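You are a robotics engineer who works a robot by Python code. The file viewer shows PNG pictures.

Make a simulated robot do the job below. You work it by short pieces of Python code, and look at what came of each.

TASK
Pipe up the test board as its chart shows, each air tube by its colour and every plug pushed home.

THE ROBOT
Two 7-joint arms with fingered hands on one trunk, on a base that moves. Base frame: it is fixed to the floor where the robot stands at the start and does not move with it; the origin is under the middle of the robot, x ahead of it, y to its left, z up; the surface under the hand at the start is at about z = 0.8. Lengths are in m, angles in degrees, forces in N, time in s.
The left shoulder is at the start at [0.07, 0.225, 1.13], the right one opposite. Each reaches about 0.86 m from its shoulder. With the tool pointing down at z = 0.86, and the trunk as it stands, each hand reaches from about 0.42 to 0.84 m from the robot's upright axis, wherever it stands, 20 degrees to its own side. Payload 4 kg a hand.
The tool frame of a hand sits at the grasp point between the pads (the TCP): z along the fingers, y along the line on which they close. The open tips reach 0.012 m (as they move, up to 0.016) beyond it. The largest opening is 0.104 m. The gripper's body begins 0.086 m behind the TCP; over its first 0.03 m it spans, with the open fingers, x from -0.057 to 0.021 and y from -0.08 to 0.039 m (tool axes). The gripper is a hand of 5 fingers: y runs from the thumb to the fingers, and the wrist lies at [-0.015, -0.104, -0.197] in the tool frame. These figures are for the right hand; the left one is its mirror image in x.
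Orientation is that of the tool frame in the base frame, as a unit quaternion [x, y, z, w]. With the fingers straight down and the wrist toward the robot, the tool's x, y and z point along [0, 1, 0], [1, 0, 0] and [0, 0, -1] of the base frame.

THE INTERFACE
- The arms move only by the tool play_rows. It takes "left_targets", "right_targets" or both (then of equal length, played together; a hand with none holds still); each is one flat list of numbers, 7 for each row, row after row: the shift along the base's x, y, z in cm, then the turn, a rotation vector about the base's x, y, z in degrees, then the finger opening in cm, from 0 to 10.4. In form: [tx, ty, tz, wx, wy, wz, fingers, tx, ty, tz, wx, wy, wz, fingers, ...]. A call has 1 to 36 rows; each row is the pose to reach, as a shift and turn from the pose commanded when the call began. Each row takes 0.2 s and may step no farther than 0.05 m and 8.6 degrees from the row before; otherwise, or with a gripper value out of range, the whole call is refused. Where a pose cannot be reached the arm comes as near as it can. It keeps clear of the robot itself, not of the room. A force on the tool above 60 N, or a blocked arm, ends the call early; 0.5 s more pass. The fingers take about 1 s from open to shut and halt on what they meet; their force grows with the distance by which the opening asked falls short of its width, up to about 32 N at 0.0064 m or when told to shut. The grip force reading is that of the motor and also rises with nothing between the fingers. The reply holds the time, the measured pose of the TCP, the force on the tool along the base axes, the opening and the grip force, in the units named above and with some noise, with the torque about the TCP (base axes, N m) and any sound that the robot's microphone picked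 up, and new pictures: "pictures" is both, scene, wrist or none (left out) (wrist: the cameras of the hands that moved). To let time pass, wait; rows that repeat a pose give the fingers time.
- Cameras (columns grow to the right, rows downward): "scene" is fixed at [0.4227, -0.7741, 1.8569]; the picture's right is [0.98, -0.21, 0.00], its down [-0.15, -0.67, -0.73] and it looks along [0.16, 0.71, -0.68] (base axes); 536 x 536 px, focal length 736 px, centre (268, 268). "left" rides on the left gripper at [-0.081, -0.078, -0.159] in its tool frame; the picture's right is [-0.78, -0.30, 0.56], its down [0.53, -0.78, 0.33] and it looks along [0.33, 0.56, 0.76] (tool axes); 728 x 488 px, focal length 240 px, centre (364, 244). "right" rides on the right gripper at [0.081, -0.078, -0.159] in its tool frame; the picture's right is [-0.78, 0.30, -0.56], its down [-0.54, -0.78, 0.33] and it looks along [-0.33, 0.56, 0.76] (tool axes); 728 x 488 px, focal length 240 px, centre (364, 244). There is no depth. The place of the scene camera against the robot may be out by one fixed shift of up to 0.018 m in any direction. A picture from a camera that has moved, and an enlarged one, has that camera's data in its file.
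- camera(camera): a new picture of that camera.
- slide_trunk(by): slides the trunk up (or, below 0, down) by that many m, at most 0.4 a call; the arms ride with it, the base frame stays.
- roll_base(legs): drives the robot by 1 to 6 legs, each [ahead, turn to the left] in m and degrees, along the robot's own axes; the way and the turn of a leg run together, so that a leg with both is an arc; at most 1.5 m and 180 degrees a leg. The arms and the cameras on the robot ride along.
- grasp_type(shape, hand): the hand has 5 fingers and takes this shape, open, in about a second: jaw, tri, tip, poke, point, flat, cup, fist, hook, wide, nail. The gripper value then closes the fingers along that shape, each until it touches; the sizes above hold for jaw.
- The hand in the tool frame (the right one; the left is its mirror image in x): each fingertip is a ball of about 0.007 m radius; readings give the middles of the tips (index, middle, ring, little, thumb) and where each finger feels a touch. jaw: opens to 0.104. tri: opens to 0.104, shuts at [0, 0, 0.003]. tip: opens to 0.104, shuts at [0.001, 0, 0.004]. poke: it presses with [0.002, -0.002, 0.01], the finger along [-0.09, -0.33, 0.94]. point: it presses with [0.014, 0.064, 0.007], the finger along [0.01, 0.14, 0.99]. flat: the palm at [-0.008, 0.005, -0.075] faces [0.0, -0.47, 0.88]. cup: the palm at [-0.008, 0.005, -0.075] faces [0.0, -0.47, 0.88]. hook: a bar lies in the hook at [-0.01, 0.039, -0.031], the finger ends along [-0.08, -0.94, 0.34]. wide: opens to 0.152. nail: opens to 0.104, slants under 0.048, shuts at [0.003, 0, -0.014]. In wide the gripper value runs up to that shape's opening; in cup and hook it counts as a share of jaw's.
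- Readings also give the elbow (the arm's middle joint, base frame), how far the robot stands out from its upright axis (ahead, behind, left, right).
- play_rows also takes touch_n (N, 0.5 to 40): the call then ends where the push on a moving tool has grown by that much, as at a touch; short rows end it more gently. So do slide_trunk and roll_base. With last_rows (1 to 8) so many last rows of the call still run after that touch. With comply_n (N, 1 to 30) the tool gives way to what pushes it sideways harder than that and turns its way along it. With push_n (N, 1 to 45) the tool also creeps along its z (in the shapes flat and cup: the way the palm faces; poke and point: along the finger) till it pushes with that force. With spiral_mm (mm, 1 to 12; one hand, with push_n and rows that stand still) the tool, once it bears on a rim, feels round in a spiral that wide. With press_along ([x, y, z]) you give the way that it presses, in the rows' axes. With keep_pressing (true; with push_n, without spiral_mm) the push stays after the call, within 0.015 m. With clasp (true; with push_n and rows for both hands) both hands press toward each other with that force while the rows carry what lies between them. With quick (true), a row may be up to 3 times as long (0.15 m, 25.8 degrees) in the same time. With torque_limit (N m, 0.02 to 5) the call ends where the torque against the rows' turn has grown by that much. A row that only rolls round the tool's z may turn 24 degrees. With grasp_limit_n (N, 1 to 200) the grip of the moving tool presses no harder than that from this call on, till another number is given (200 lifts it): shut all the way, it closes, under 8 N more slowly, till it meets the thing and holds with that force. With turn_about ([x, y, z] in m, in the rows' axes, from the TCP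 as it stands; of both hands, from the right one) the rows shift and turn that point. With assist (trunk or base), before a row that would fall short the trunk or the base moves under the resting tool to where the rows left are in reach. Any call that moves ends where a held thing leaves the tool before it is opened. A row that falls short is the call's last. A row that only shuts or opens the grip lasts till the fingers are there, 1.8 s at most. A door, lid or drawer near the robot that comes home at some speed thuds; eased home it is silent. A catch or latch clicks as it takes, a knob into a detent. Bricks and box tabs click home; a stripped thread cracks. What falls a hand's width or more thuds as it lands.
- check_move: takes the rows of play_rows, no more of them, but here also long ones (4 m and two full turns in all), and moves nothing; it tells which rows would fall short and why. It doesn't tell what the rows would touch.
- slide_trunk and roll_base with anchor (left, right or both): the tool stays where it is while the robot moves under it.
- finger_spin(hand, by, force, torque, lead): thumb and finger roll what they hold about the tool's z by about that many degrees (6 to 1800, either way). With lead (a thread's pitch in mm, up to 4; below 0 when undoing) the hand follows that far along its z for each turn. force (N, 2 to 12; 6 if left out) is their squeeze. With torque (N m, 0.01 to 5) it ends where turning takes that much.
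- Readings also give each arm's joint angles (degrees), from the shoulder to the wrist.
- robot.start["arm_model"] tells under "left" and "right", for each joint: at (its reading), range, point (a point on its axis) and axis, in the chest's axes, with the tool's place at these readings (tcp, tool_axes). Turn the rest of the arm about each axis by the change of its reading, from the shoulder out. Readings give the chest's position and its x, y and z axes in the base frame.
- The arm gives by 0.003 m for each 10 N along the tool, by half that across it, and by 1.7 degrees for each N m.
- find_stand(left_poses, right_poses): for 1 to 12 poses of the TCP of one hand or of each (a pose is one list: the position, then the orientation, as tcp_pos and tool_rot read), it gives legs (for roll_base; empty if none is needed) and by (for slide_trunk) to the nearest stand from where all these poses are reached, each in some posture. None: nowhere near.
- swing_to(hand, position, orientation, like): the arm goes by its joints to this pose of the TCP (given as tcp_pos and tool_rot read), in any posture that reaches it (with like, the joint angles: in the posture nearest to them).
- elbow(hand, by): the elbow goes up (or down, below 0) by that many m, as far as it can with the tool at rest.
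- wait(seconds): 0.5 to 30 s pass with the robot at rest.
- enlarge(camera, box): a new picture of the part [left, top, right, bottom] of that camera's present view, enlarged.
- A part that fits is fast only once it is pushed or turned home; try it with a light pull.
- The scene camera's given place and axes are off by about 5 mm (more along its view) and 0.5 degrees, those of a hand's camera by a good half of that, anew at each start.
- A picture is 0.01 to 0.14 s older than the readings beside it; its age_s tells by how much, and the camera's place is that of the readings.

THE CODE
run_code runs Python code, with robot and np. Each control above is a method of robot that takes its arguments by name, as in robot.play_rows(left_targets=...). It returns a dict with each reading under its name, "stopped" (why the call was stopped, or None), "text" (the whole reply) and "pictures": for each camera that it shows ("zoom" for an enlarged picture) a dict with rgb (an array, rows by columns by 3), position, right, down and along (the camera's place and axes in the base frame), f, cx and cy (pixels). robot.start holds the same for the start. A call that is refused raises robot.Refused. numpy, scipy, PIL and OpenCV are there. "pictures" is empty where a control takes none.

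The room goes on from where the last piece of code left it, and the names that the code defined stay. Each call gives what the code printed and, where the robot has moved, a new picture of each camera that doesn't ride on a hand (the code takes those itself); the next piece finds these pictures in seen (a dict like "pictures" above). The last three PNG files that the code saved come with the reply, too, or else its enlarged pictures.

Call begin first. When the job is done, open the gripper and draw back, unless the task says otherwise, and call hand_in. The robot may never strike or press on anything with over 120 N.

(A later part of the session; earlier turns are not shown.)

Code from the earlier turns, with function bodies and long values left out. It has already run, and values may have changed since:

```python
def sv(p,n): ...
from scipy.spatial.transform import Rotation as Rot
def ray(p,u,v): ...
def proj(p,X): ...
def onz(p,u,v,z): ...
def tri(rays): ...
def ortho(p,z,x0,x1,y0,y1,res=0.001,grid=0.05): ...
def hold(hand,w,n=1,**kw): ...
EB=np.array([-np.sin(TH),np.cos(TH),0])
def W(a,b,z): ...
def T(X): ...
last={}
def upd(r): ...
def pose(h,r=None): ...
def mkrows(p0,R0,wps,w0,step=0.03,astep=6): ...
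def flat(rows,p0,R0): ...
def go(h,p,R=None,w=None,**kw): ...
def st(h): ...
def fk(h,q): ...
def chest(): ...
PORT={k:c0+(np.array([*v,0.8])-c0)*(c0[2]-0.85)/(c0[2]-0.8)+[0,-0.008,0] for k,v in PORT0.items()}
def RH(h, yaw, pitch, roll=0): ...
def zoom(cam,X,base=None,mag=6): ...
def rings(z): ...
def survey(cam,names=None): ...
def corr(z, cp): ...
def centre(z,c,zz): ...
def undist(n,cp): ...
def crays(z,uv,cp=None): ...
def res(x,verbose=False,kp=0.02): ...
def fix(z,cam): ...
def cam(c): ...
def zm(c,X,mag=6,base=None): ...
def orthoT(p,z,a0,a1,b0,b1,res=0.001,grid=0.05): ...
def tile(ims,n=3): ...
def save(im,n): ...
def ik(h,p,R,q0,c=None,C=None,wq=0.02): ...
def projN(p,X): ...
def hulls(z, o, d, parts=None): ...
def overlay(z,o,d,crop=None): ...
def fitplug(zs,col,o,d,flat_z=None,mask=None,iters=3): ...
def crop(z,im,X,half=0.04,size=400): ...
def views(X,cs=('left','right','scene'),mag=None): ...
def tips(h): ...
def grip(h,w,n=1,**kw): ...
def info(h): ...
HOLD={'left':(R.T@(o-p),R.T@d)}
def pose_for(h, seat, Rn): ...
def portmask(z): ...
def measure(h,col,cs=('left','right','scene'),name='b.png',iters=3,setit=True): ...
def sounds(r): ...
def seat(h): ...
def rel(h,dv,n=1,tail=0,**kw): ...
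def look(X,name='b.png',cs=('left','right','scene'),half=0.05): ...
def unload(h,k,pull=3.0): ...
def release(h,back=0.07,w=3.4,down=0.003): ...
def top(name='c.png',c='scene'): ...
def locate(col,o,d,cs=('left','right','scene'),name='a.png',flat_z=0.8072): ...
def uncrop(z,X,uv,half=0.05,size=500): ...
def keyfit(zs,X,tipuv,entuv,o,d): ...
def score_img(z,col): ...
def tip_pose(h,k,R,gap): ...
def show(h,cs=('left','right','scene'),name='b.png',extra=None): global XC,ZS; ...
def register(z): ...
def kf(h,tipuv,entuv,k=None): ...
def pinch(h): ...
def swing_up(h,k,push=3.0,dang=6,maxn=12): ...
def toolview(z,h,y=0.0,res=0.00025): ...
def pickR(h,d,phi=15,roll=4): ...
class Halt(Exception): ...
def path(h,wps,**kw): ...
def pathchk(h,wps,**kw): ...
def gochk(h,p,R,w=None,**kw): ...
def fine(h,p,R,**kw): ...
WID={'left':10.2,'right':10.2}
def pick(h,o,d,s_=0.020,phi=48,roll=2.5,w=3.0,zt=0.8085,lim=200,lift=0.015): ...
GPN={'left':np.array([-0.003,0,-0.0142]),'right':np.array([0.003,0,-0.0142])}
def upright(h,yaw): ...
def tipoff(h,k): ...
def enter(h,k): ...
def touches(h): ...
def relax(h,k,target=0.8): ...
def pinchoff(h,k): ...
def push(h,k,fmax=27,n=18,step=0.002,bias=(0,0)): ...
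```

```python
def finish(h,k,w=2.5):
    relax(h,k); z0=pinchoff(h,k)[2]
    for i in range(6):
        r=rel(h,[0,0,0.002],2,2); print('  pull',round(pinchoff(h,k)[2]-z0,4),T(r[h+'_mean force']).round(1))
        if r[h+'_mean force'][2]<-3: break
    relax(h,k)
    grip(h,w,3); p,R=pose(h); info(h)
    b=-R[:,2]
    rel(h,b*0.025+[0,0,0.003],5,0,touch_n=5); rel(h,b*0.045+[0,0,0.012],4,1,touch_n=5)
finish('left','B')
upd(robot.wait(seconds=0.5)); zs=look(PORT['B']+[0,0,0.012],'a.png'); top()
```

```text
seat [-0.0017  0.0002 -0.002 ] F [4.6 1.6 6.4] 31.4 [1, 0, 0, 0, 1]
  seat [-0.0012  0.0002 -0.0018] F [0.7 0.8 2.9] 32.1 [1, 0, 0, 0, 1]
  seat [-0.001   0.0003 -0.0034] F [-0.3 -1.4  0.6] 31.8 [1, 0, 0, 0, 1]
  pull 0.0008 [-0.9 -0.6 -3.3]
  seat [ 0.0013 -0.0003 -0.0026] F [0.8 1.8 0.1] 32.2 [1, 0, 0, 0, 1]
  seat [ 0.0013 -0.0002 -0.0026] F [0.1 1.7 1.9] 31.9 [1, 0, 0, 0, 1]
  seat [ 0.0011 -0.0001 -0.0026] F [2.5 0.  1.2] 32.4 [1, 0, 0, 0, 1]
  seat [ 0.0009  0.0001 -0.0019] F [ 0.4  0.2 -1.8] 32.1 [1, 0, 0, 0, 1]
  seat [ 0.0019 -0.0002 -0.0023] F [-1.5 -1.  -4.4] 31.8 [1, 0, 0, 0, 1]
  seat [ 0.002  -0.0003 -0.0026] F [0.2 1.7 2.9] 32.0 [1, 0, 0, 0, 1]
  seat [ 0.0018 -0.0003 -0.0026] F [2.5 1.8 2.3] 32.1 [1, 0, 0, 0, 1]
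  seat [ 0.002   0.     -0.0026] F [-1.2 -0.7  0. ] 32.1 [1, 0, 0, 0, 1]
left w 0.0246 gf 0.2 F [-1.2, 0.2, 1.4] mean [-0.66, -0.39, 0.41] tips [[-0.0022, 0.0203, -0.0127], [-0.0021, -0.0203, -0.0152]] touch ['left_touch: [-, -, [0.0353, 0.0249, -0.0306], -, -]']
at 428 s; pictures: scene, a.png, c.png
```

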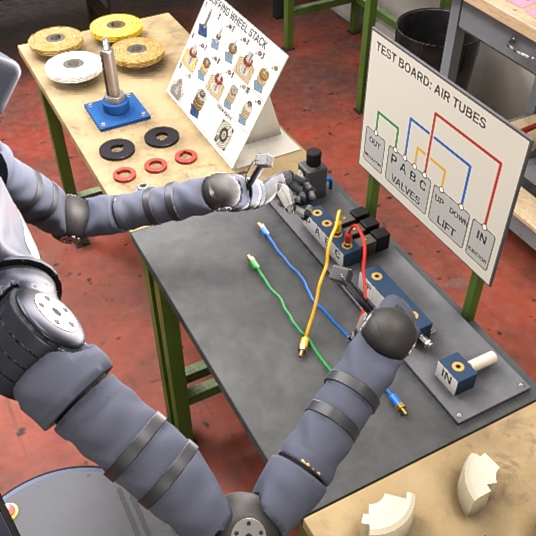

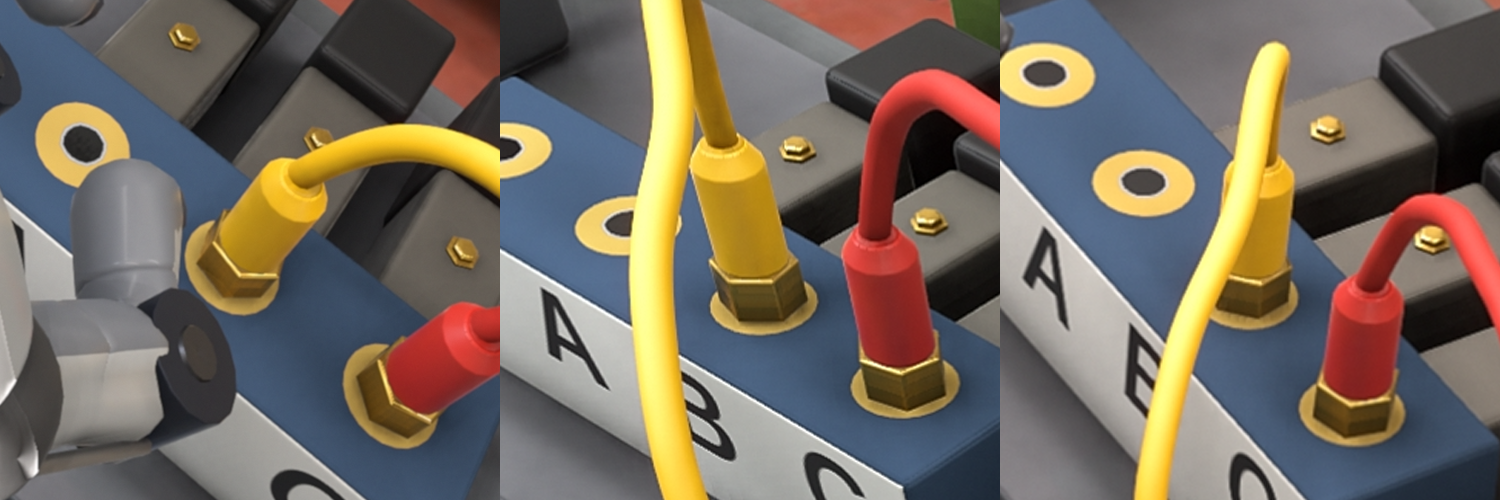

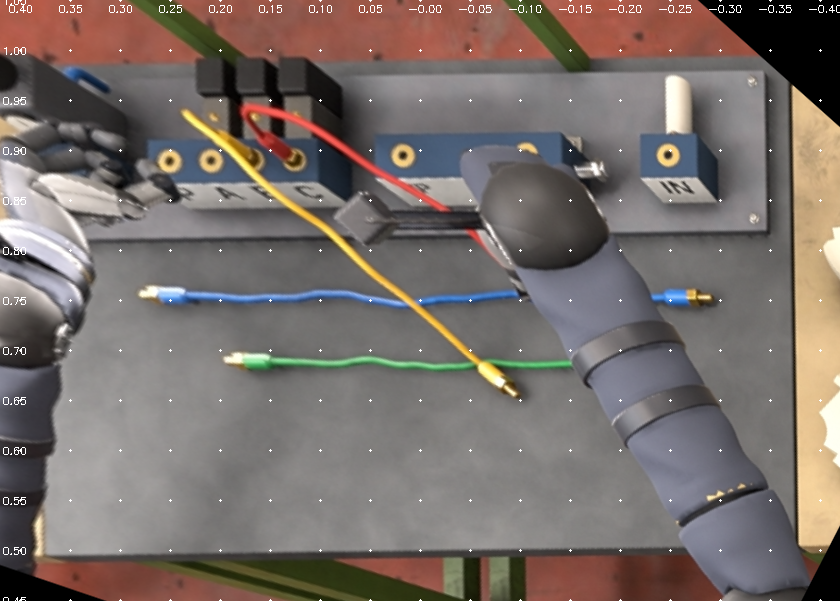

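```python
def npick(h,o,d,s_=0.0245,phi=46,w=2.8,lift=0.015,zt=0.808):
    R=pickR(h,d,phi,0); G=o-d*s_; G[2]=zt; P=G-R@GPN[h]
    gochk(h,P+[0,0,0.025],R,w=w); fine(h,P+[0,0,0.025],R)
    r=rel(h,[0,0,-0.017],8,1,touch_n=3)
    if r['stopped']: info(h); print(tips(h)[[0,4]]); save(zm(h,G,3),'a.png'); raise Halt('early touch')
    for i in range(2):
        e=P-pose(h)[0]
        if np.hypot(*e[:2])>0.0007: rel(h,[e[0],e[1],0],1,2)
    e=P-pose(h)[0]; r=rel(h,[0,0,e[2]-0.005],12,0,touch_n=2.5)
    print('tips',np.round(tips(h)[[0,4]],4).tolist(),'want',T(G)); z0=zm(h,G,4)
    if tips(h)[[0,4],2].min()>zt+0.004: info(h); save(z0,'a.png'); raise Halt('not down')
    grip(h,0,5,grasp_limit_n=6,push_n=3,press_along=[0,0,-1]); info(h); z1=zm(h,G,4); print('tips',np.round(tips(h)[[0,4]],4).tolist())
    grip(h,0,3,grasp_limit_n=200); info(h); z2=zm(h,G,4)
    sx=1 if h=='left' else -1; a_=np.radians(phi-10); dl=np.array([sx*np.cos(a_),0,np.sin(a_)])
    HOLD[h]=(GPN[h]+[0,-0.001,0]+dl*s_,dl)
    r=rel(h,[0,0,lift],4,2); info(h); z3=zm(h,G+[0,0,lift],4)
    save(tile([z0,z1,z2,z3],2),'a.png')
    if r['stopped'] or last[h+'_width']<0.005: raise Halt('lost')
pathchk('left',[(W(0.76,0.22,0.95),RH('left',-55,50)),(W(0.75,0.24,0.93),RH('left',-85,90),2.8)]); st('left')
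o,d=locate('blue',W(0.757,0.267,0.8072),EB,name='b.png')
pathchk('left',[(o-d*0.015+[0,0,0.06],pickR('left',d,46,0))]); st('left')
npick('left',o,d)
```

```text
left T [0.7497 0.2418 0.9298] q [49.8, 41.0, -47.8, 98.5, 35.4, -79.5, 45.4] F [-0.2, -0.8, 0.4] w 0.0278 gf 0.1 elbow [0.4067 0.433  1.0505]
lying seat [0.7546 0.2646 0.8072] dir [0.0043 1.     0.    ] score 937
left T [0.755  0.2491 0.8687] q [55.9, 26.5, -74.0, 85.3, 4.3, -95.2, 37.3] F [-0.6, -0.6, -0.1] w 0.0278 gf 0.0 elbow [0.4584 0.3605 1.04  ]
off by 0.0025245837485093027 0.08589505191193736
  stop: stopped in row 11 (left hand): the force on the tool changed by as muc
tips [[0.7751, 0.24, 0.8095], [0.732, 0.2394, 0.8091]] want [0.7545 0.2401 0.808 ]
left w 0.0127 gf 6.6 F [-1.5, 0.9, 3.7] mean [-0.63, 0.04, 3.26] tips [[-0.0034, 0.0129, -0.0143], [-0.0018, -0.0152, -0.0151]] touch ['left_touch: [[-0.0029, 0.0091, -0.0114], -, -, -, [-0.0038, -0.0087, -0.013]]']
tips [[0.7668, 0.239, 0.8085], [0.7387, 0.2398, 0.81]]
left w 0.0092 gf 31.7 F [-0.8, -0.7, 2.8] mean [-0.7, 0.17, 3.33] tips [[-0.0029, 0.0116, -0.0141], [-0.0031, -0.0145, -0.0159]] touch ['left_touch: [[-0.0004, 0.0058, -0.0111], -, -, -, [-0.0029, -0.0089, -0.0124]]']
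left w 0.0087 gf 14.8 F [0.6, 0.0, -0.8] mean [0.17, 0.44, -0.13] tips [[-0.0024, 0.0104, -0.0134], [-0.0035, -0.0133, -0.0152]] touch ['left_touch: [[-0.0021, 0.007, -0.0144], -, -, -, [-0.0044, -0.0089, -0.0141]]']
at 446 s; pictures: scene, b.png, a.png
```

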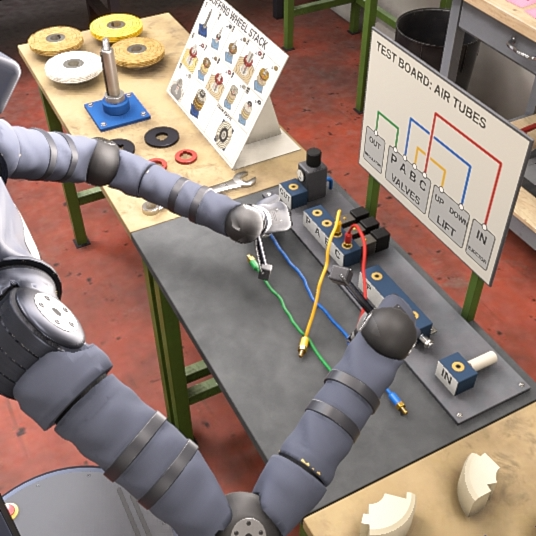

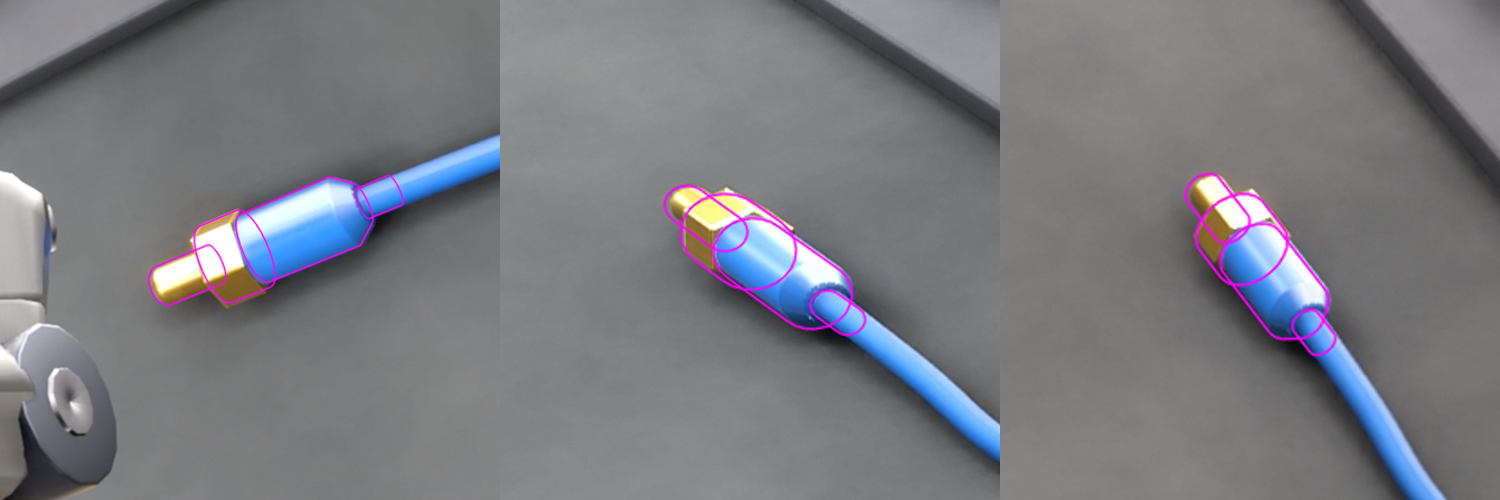

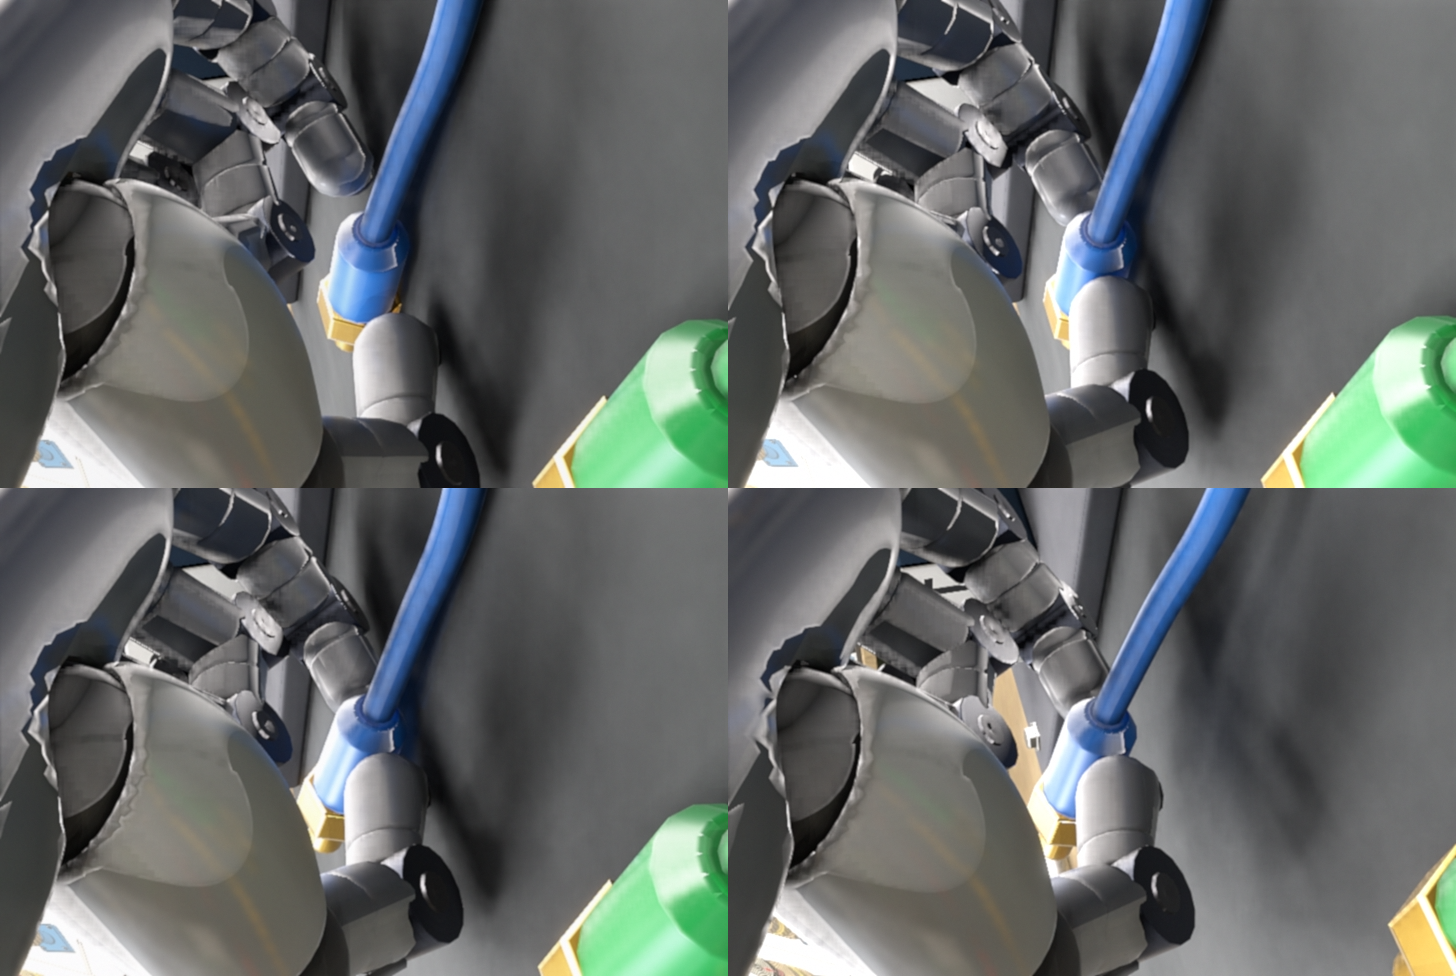

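```python
RR=upright('left',-38); pp=tip_pose('left','A',RR,0.012)
pathchk('left',[(W(0.755,0.225,0.875),RH('left',-85,95)),(W(0.79,0.205,0.905),RH('left',-50,45)),(pp+[0,0,0.015],RR),(pp,RR)],step=0.012); fine('left',pp,RR); info('left'); st('left')
show('left'); top()
```

```text
left w 0.0087 gf 14.6 F [0.0, -0.3, -0.2] mean [0.17, 0.44, -0.13] tips [[-0.0024, 0.0104, -0.0134], [-0.0014, -0.0145, -0.0154]] touch ['left_touch: [[-0.0009, 0.0063, -0.0122], -, -, -, [-0.0029, -0.0085, -0.0138]]']
left T [0.8703 0.1602 0.8896] q [33.3, 15.5, -30.9, 79.6, -7.5, -50.1, 107.6] F [0.0, -0.3, -0.2] w 0.0087 gf 14.6 elbow [0.3928 0.3075 0.9475]
model seat [0.8621 0.1654 0.876 ] dir [-0.0044  0.0005 -1.    ]
at 454 s; pictures: scene, b.png, c.png
```

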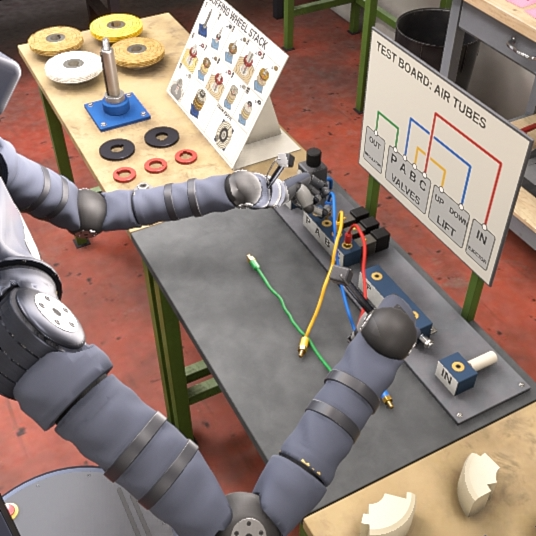

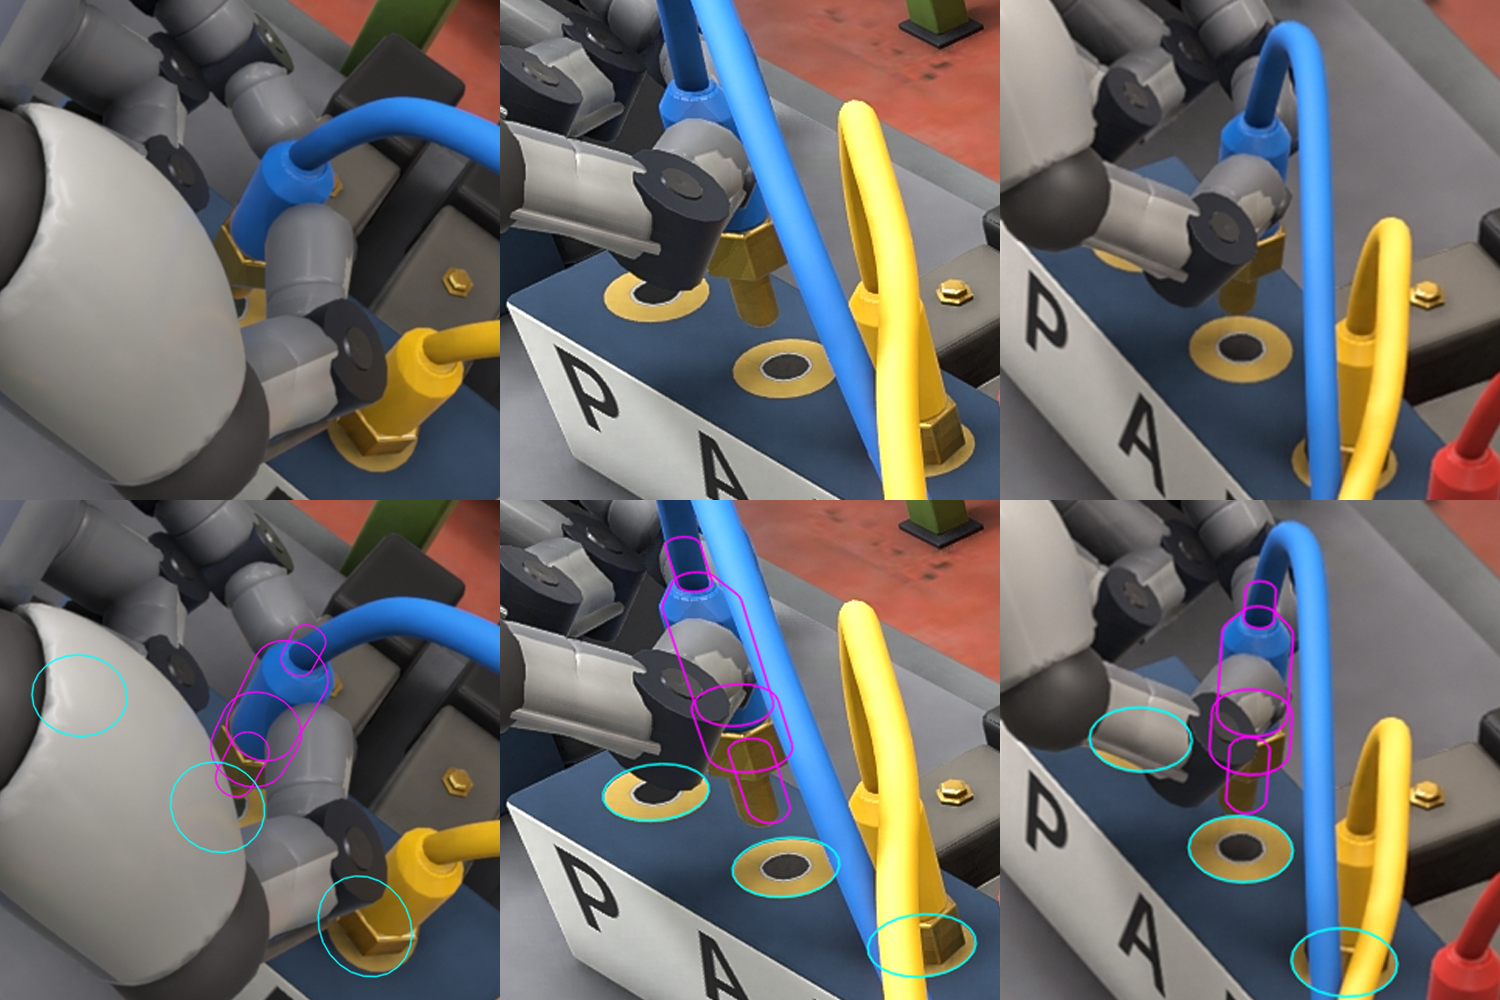

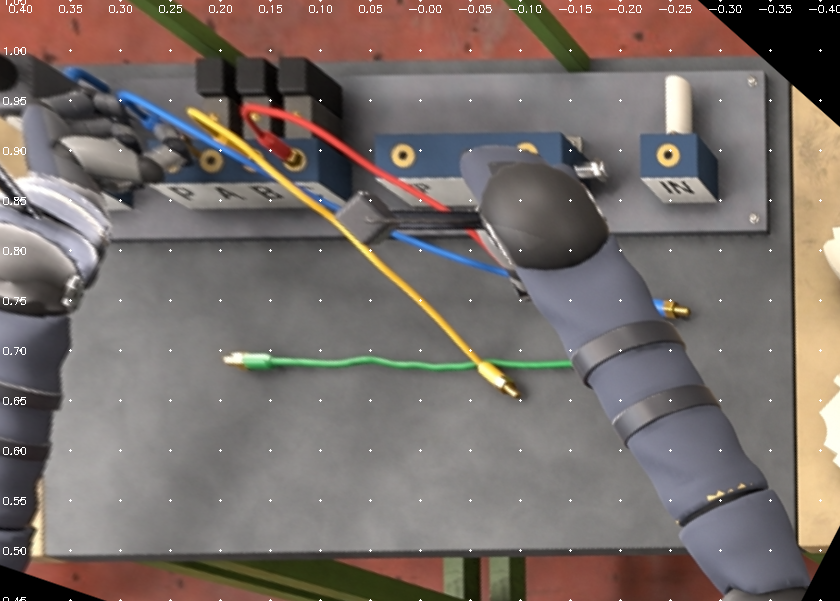

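```python
kf('left',[None,(258,314),(237,305)],[(303,160),(192,87),(258,121)],'A')
def enter(h,k):
    R=pose_for(h,np.zeros(3),pose(h)[1])[1]; pp=tip_pose(h,k,R,0.006)
    fine(h,pp,R,n=3,tol=0.0006); print('tip',tipoff(h,k))
    for i in range(9):
        e=tipoff(h,k); lat=np.clip(-e[:2]*0.6,-0.001,0.001) if np.hypot(*e[:2])>0.0004 else np.zeros(2)
        dz=-0.002 if (np.hypot(*e[:2])<0.0012 or e[2]>0.0045 or e[2]<-0.001) else 0
        r=rel(h,W(lat[0],lat[1],dz),2,2); F=T(r[h+'_mean force'])
        print('  tip',tipoff(h,k),F.round(1),touches(h))
        if F[2]>3.5 or tipoff(h,k)[2]<-0.005: break
enter('left','A'); show('left')
```

```text
reg [[0.0, 0.0], [-1.1, 1.0], [0.4, 0.0]]
rms 0.32 dir [-0.0279  0.0393 -0.9988] hold (array([ 0.0179, -0.0014, -0.0008]), array([0.8331, 0.0161, 0.5528]))
tip-port [-0.0014  0.0008  0.0116]
tip [-0.0001 -0.0001  0.0072]
  tip [-0.0007  0.0001  0.0058] [-0.3 -0.2 -0.2] [1, 0, 0, 0, 1]
  tip [-0.0009 -0.0009  0.0035] [ 0.1 -0.3 -0.3] [1, 0, 0, 0, 1]
  tip [-0.0001  0.0011  0.0046] [ 0.2  0.2 -0.5] [1, 0, 0, 0, 1]
  tip [-0.0005 -0.0005  0.0022] [-0.2 -0.1 -0.6] [1, 0, 0, 0, 1]
  tip [ 0.0008  0.0009 -0.0002] [ 0.1 -0.5  0.3] [1, 0, 0, 0, 1]
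  tip [-0.0003  0.     -0.0016] [-0.   0.4  1.2] [1, 0, 0, 0, 1]
  tip [-0.0009  0.001  -0.0041] [2.1 2.  1.7] [1, 0, 0, 0, 1]
  tip [ 0.0009 -0.0004 -0.0037] [1.7 2.5 4. ] [1, 0, 0, 0, 1]
model seat [0.8627 0.1653 0.8604] dir [ 0.0022 -0.0026 -1.    ]
at 464 s; pictures: scene, b.png
```

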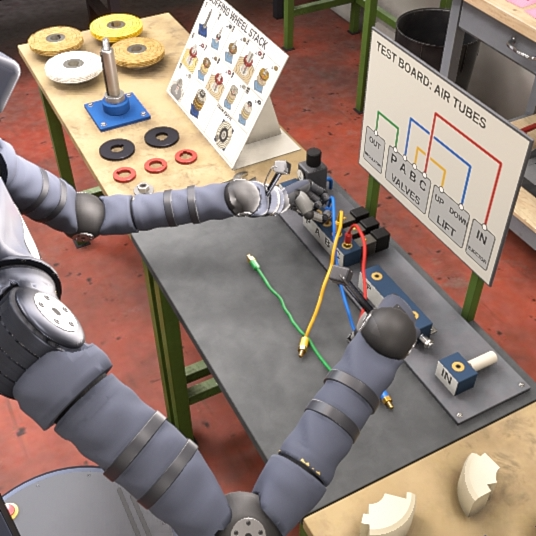

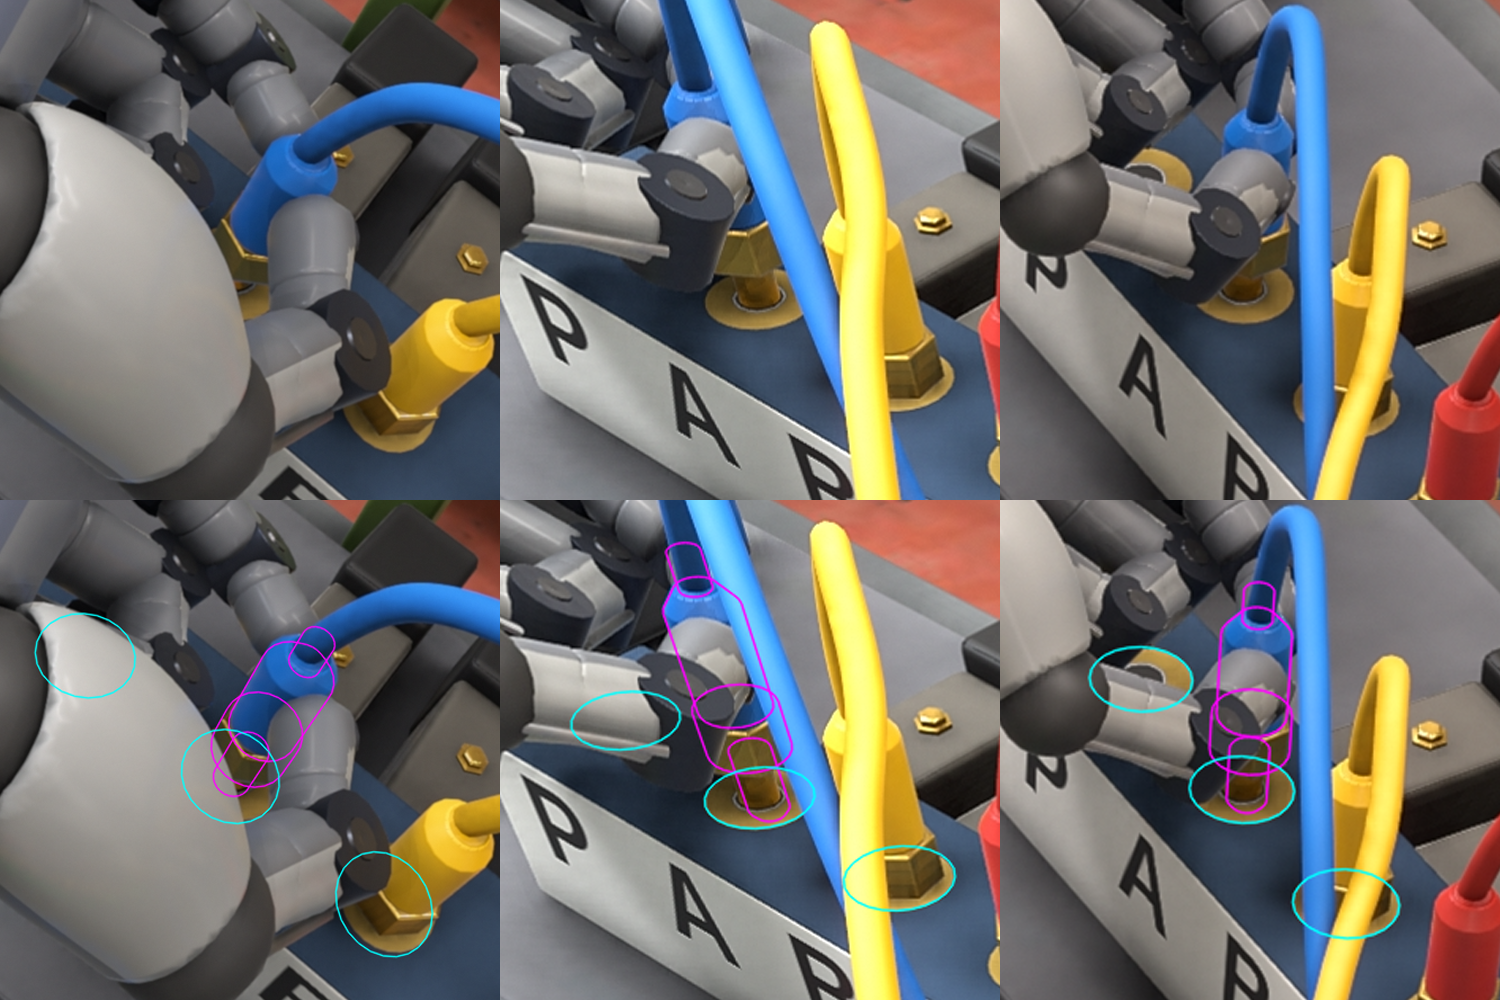

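```python
ok=push('left','A',fmax=25); print(ok); zs=look(PORT['A']+[0,0,0.012])
```

```text
pinch [ 0.001  -0.      0.0071] F [2.8 2.1 4.1] 31.9 [1, 0, 0, 0, 1]
  pinch [0.0005 0.     0.0068] F [3.5 2.  6. ] 32.2 [1, 0, 0, 0, 1]
  pinch [ 0.     -0.0012  0.0061] F [3.5 2.1 7.3] 32.0 [1, 0, 0, 0, 1]
  pinch [0.0006 0.0007 0.0045] F [3.3 1.9 8. ] 31.9 [1, 0, 0, 0, 1]
  pinch [-0.0004  0.0008  0.0057] F [3.6 1.6 9.5] 32.4 [1, 0, 0, 0, 1]
  pinch [-0.0006  0.0004  0.0043] F [ 3.2  1.8 12.2] 31.8 [1, 0, 0, 0, 1]
  pinch [-0.001  -0.0003  0.003 ] F [ 3.6  2.4 12.8] 32.3 [1, 0, 0, 0, 1]
  pinch [ 0.0009 -0.0005  0.0014] F [ 2.4  1.9 15.1] 32.5 [1, 0, 0, 0, 1]
  SOUND ['heard: snap']
  pinch [ 0.0011 -0.0008 -0.001 ] F [ 2.9  2.5 11.5] 31.7 [1, 0, 0, 0, 1]
True
at 472 s; pictures: scene, b.png
```

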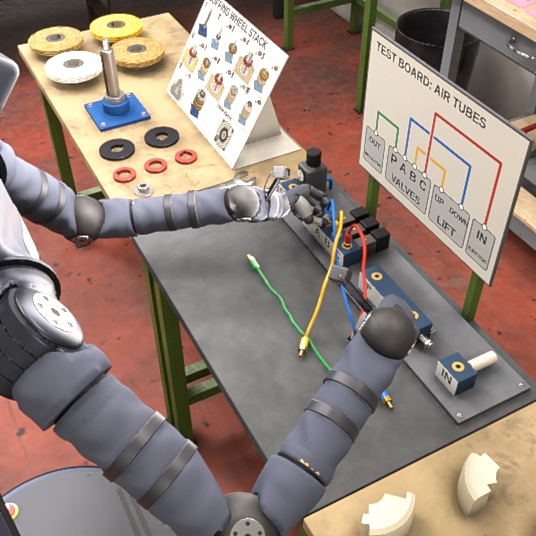

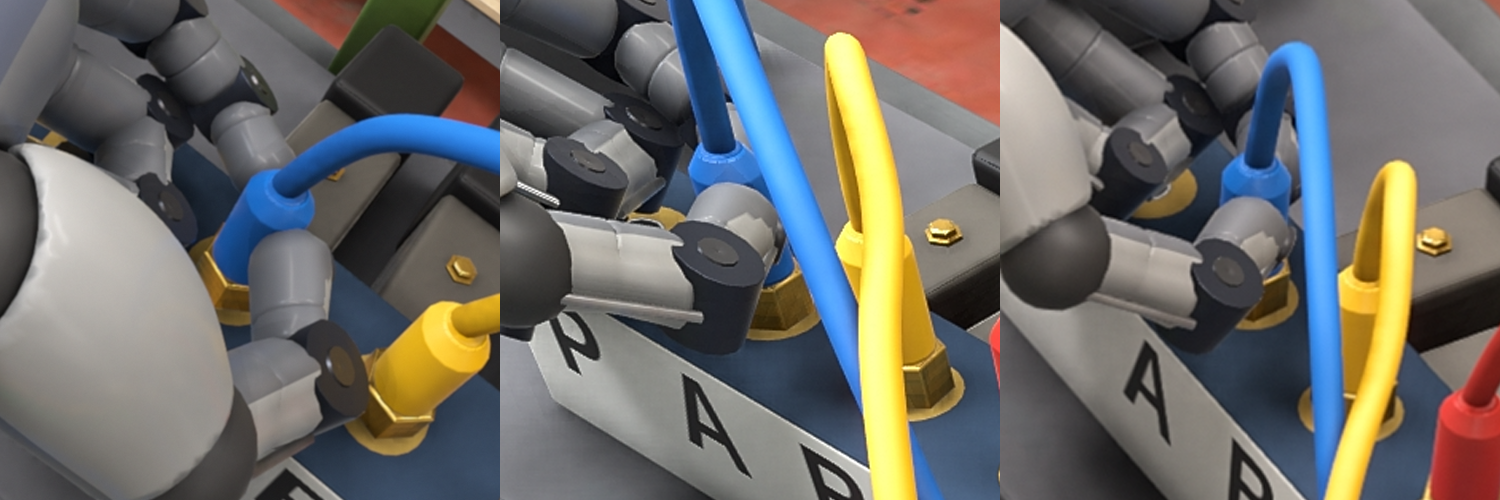

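```python
def relax(h,k):
    for i in range(10):
        F=np.array(last[h+'_mean force'])
        if abs(F[2])<1.8 and np.hypot(*F[:2])<2.5: break
        dz=np.clip(F[2]*(0.0005 if F[2]>4 else 0.0003),-0.002,0.005); lat=np.clip(F[:2]*0.00015,-0.001,0.001)
        r=rel(h,[lat[0],lat[1],dz],2,2)
    print('  relaxed',T(last[h+'_mean force']).round(1),touches(h))
finish('left','A')
p,R=pose('left')
pathchk('left',[(W(0.72,0.27,0.98),RH('left',-60,55))])
pathchk('right',[(W(0.58,-0.33,1.12),RH('right',90,55))]); st('right')
upd(robot.wait(seconds=0.5)); zs=look(PORT['A']+[0,0,0.012],'a.png'); top(); save(cam('left'),'b.png')
for nm,p,R in [('yelR',W(0.67,-0.07,0.80),RH('right',50,136)),('redR',W(0.57,-0.27,0.80),RH('right',30,136)),('blueR',W(0.745,-0.23,0.80),RH('right',80,136)),('UP',PORT['UP']+[0,0,0.01],RH('right',35,35)),('DOWN',PORT['DOWN']+[0,0,0.01],RH('right',35,35)),('IN',PORT['IN']+[0,0,0.01],RH('right',35,35))]:
    for q0 in ([45,25,-50,85,0,-70,70],[45,25,-50,85,0,-70,-70]):
        q,e,el=ik('right',p,R,np.array(q0,float)); print(nm,np.round(q),round(e,1),el)
```

```text
relaxed [0.7 0.3 1.5] [1, 0, 0, 0, 1]
  pull -0.0016 [-0.6 -0.1 -2.3]
  pull 0.0005 [-1.2 -0.8 -6.2]
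  relaxed [ 1.3 -0.1 -1. ] [1, 0, 0, 0, 1]
left w 0.0248 gf 0.0 F [0.2, -0.1, 0.0] mean [0.25, 0.19, 0.17] tips [[-0.0022, 0.0202, -0.0138], [-0.0033, -0.0208, -0.0151]] touch []
off by 0.0044122781743592765 0.362878443438578
off by 0.0030434846346495074 0.3942592552722656
right T [ 0.5805 -0.3299  1.123 ] q [-5.0, 73.2, 30.8, 118.8, -82.6, 72.0, -143.3] F [0.0, -0.3, 0.3] w 0.032 gf 0.1 elbow [ 0.2192 -0.5404  1.1233]
yelR [  49.  -17.  -54.   36.  -16. -115.   61.] 0.0 [ 0.451  -0.1079  1.0129]
yelR [  47.  -19.  -43.   36.  -28. -114.   58.] 0.0 [ 0.4405 -0.0981  1.0061]
redR [  73.   25. -112.   83.   65. -115.  109.] 0.0 [ 0.4994 -0.3445  1.1084]
redR [  18.  -10.   -7.   83.  -65. -115.   32.] 0.0 [ 0.3279 -0.1624  0.9038]
blueR [ 48.  18. -68.  72.  -4. -96.  43.] 0.0 [ 0.4523 -0.3032  0.9984]
blueR [ 32.   5. -35.  72. -34. -89.  23.] 0.0 [ 0.3973 -0.2397  0.9355]
UP [ 36.   2. -41.  70. -26. -56. 126.] 0.0 [ 0.4145 -0.218   0.9478]
UP [  84.    7. -129.   70.   20.  -59. -172.] 0.0 [ 0.5348 -0.241   1.1578]
DOWN [ 30.  12. -30.  78. -17. -49. 114.] 0.0 [ 0.3855 -0.2819  0.9336]
DOWN [  84.   24. -127.   78.   10.  -53. -172.] 0.0 [ 0.5149 -0.338   1.1632]
IN [ 27.  24. -20.  78.  -0. -40. 101.] 0.0 [ 0.3633 -0.3475  0.9425]
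IN [  83.   40. -125.   78.   -1.  -40. -172.] 0.0 [ 0.4697 -0.4193  1.1609]
at 490 s; pictures: scene, a.png, c.png, b.png
```

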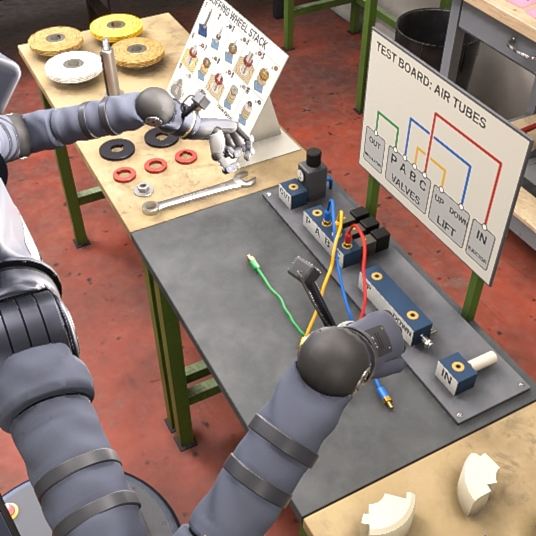

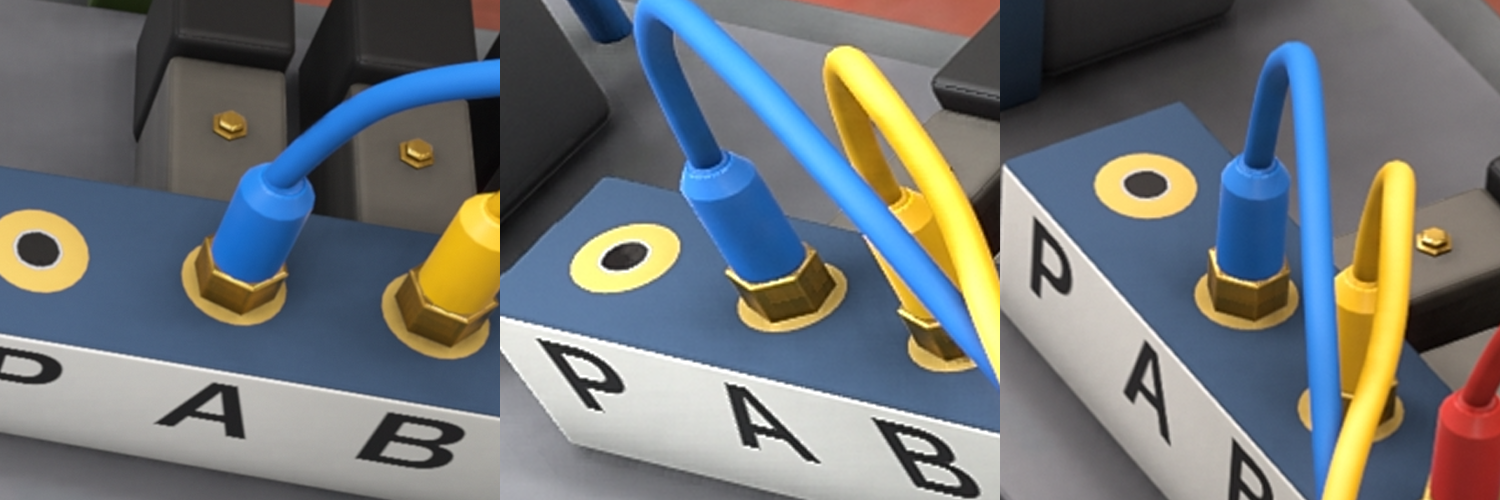

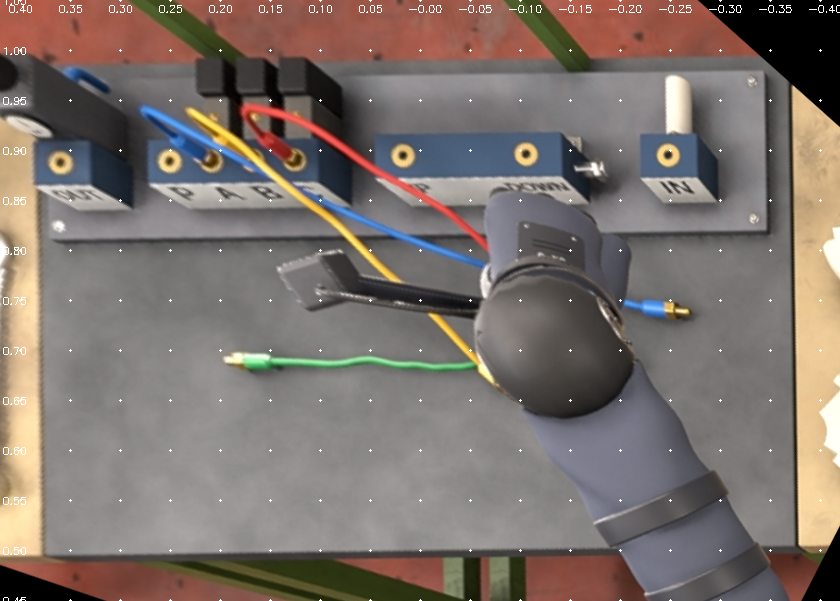

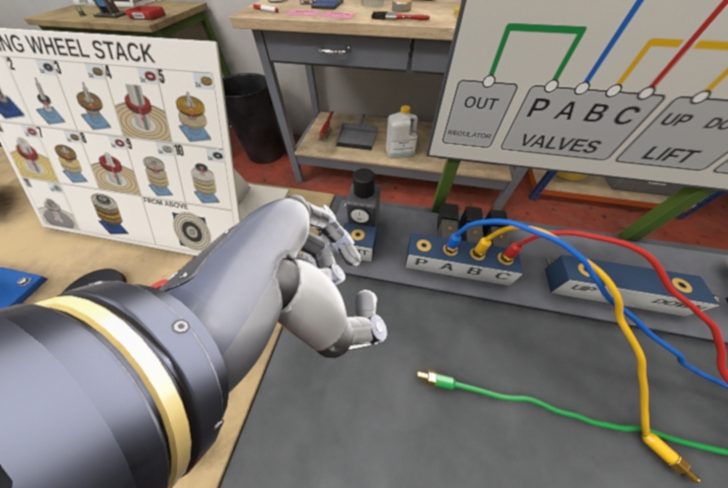

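```python
upd(robot.grasp_type(shape='nail',hand='right')); WID['right']=10.2; grip('right',2.8,2)
Pt=W(0.60,-0.30,1.12); Rt=RH('right',90,65)
q,e,el=ik('right',Pt,Rt,np.array([50,55,-45,115,50,-80,55.])); print(q,e,el)
q0=np.array(last['right_joint angles']); c,C=chest()
for t in np.linspace(0,1,9):
    a,b,P=fk('right',q0+(q-q0)*t); print(T(c+C@a),T(c+C@(a+b@np.array([0.081,-0.078,-0.159]))),T(c+C@P[3]))
```

```text
[ 54.4341  87.9159 -36.5606 121.698   94.179  -62.3977  43.8955] 0.01835424401761855 [ 0.2403 -0.551   1.2052]
[ 0.5818 -0.3288  1.1206] [ 0.5037 -0.353   1.2973] [ 0.2215 -0.541   1.1204]
[ 0.5831 -0.2468  1.2158] [ 0.5286 -0.3749  1.352 ] [ 0.2334 -0.5427  1.13  ]
[ 0.5909 -0.2276  1.3179] [ 0.5651 -0.4161  1.3596] [ 0.2426 -0.5443  1.141 ]
[ 0.6236 -0.2591  1.3856] [ 0.5966 -0.4388  1.3156] [ 0.249  -0.5457  1.1528]
[ 0.6732 -0.3091  1.392 ] [ 0.5986 -0.4213  1.2514] [ 0.2525 -0.547   1.1649]
[ 0.7128 -0.3461  1.3385] [ 0.5672 -0.3727  1.2119] [ 0.2532 -0.5482  1.1766]
[ 0.7163 -0.3539  1.2525] [ 0.5269 -0.3216  1.2208] [ 0.2512 -0.5493  1.1876]
[ 0.6754 -0.3341  1.1704] [ 0.5088 -0.2935  1.2628] [ 0.2468 -0.5502  1.1972]
[ 0.6  -0.3   1.12] [ 0.522  -0.2938  1.2983] [ 0.2403 -0.551   1.2052]
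at 494 s; pictures: scene
```

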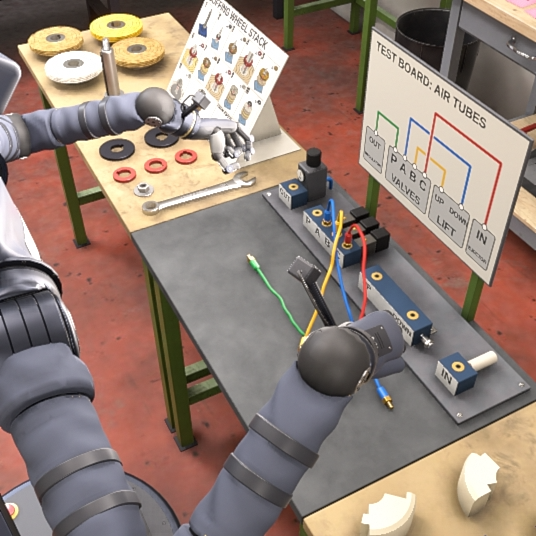

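```python
try:
    r=upd(robot.swing_to(hand='right',position=Pt.tolist(),orientation=Rot.from_matrix(Rt).as_quat().tolist(),like=q.tolist())); print(r['stopped'])
except robot.Refused as ex: print('refused',ex)
st('right'); top()
```

```text
None
right T [ 0.5996 -0.2985  1.1212] q [36.6, 86.8, -19.1, 122.0, 92.8, -62.8, 44.2] F [0.7, 0.0, -0.8] w 0.0277 gf 0.1 elbow [ 0.2429 -0.5523  1.2068]
at 499 s; pictures: scene, c.png
```

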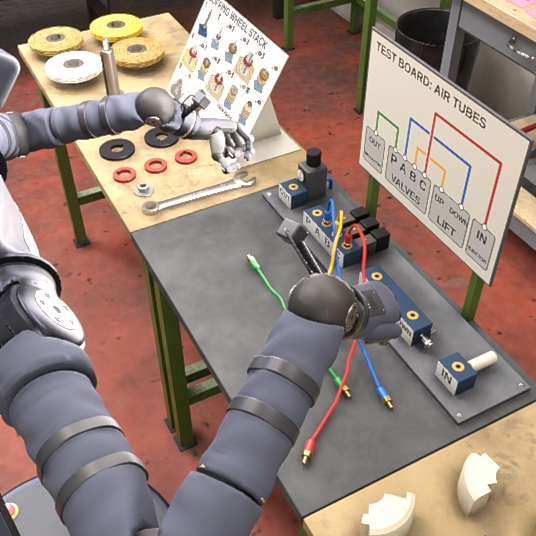

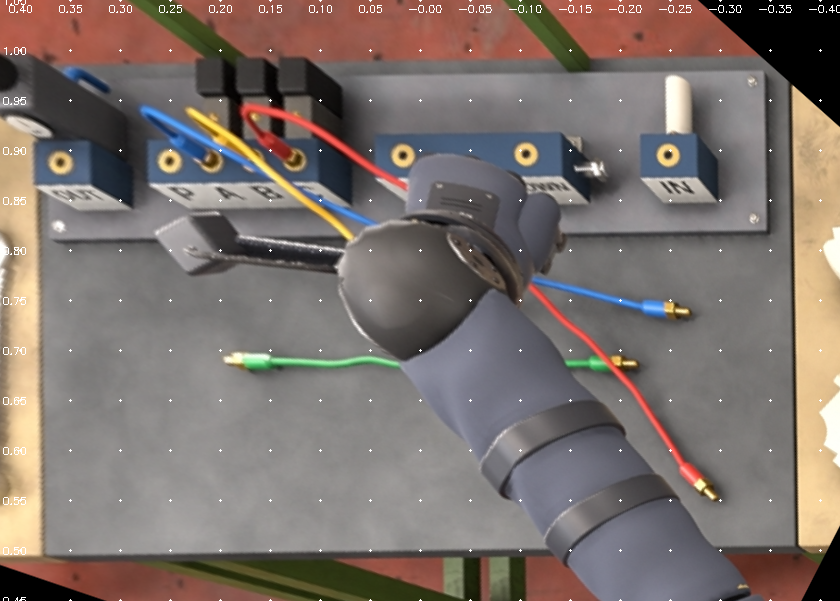

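```python
gochk('right',W(0.62,-0.22,1.02),RH('right',105,62)); st('right')
pathchk('left',[(W(0.69,0.19,0.93),RH('left',-85,88),2.8)]); st('left')
o,d=locate('green',W(0.689,0.178,0.8072),EB,name='b.png')
pathchk('left',[(o-d*0.015+[0,0,0.06],pickR('left',d,46,0))]); st('left')
save(cam('right'),'c.png')
```

```text
right T [ 0.6213 -0.2189  1.0199] q [34.2, 67.3, -28.6, 118.2, 83.2, -60.7, 32.4] F [-0.6, 0.1, 0.0] w 0.0277 gf 0.0 elbow [ 0.3031 -0.5216  1.1096]
left T [0.6908 0.1893 0.9287] q [45.8, 41.0, -49.7, 112.0, 31.8, -85.9, 56.6] F [0.5, -0.6, -0.3] w 0.0279 gf 0.1 elbow [0.3955 0.4347 1.0392]
lying seat [0.6873 0.1803 0.8072] dir [0.0106 0.9999 0.    ] score 1101
off by 0.0035863889640122067 0.3662345469950382
left T [0.6863 0.1677 0.8697] q [55.2, 20.1, -80.7, 94.3, 4.0, -109.3, 45.0] F [-0.4, -0.5, -0.5] w 0.0279 gf 0.2 elbow [0.466  0.3231 1.0364]
at 505 s; pictures: scene, b.png, c.png
```

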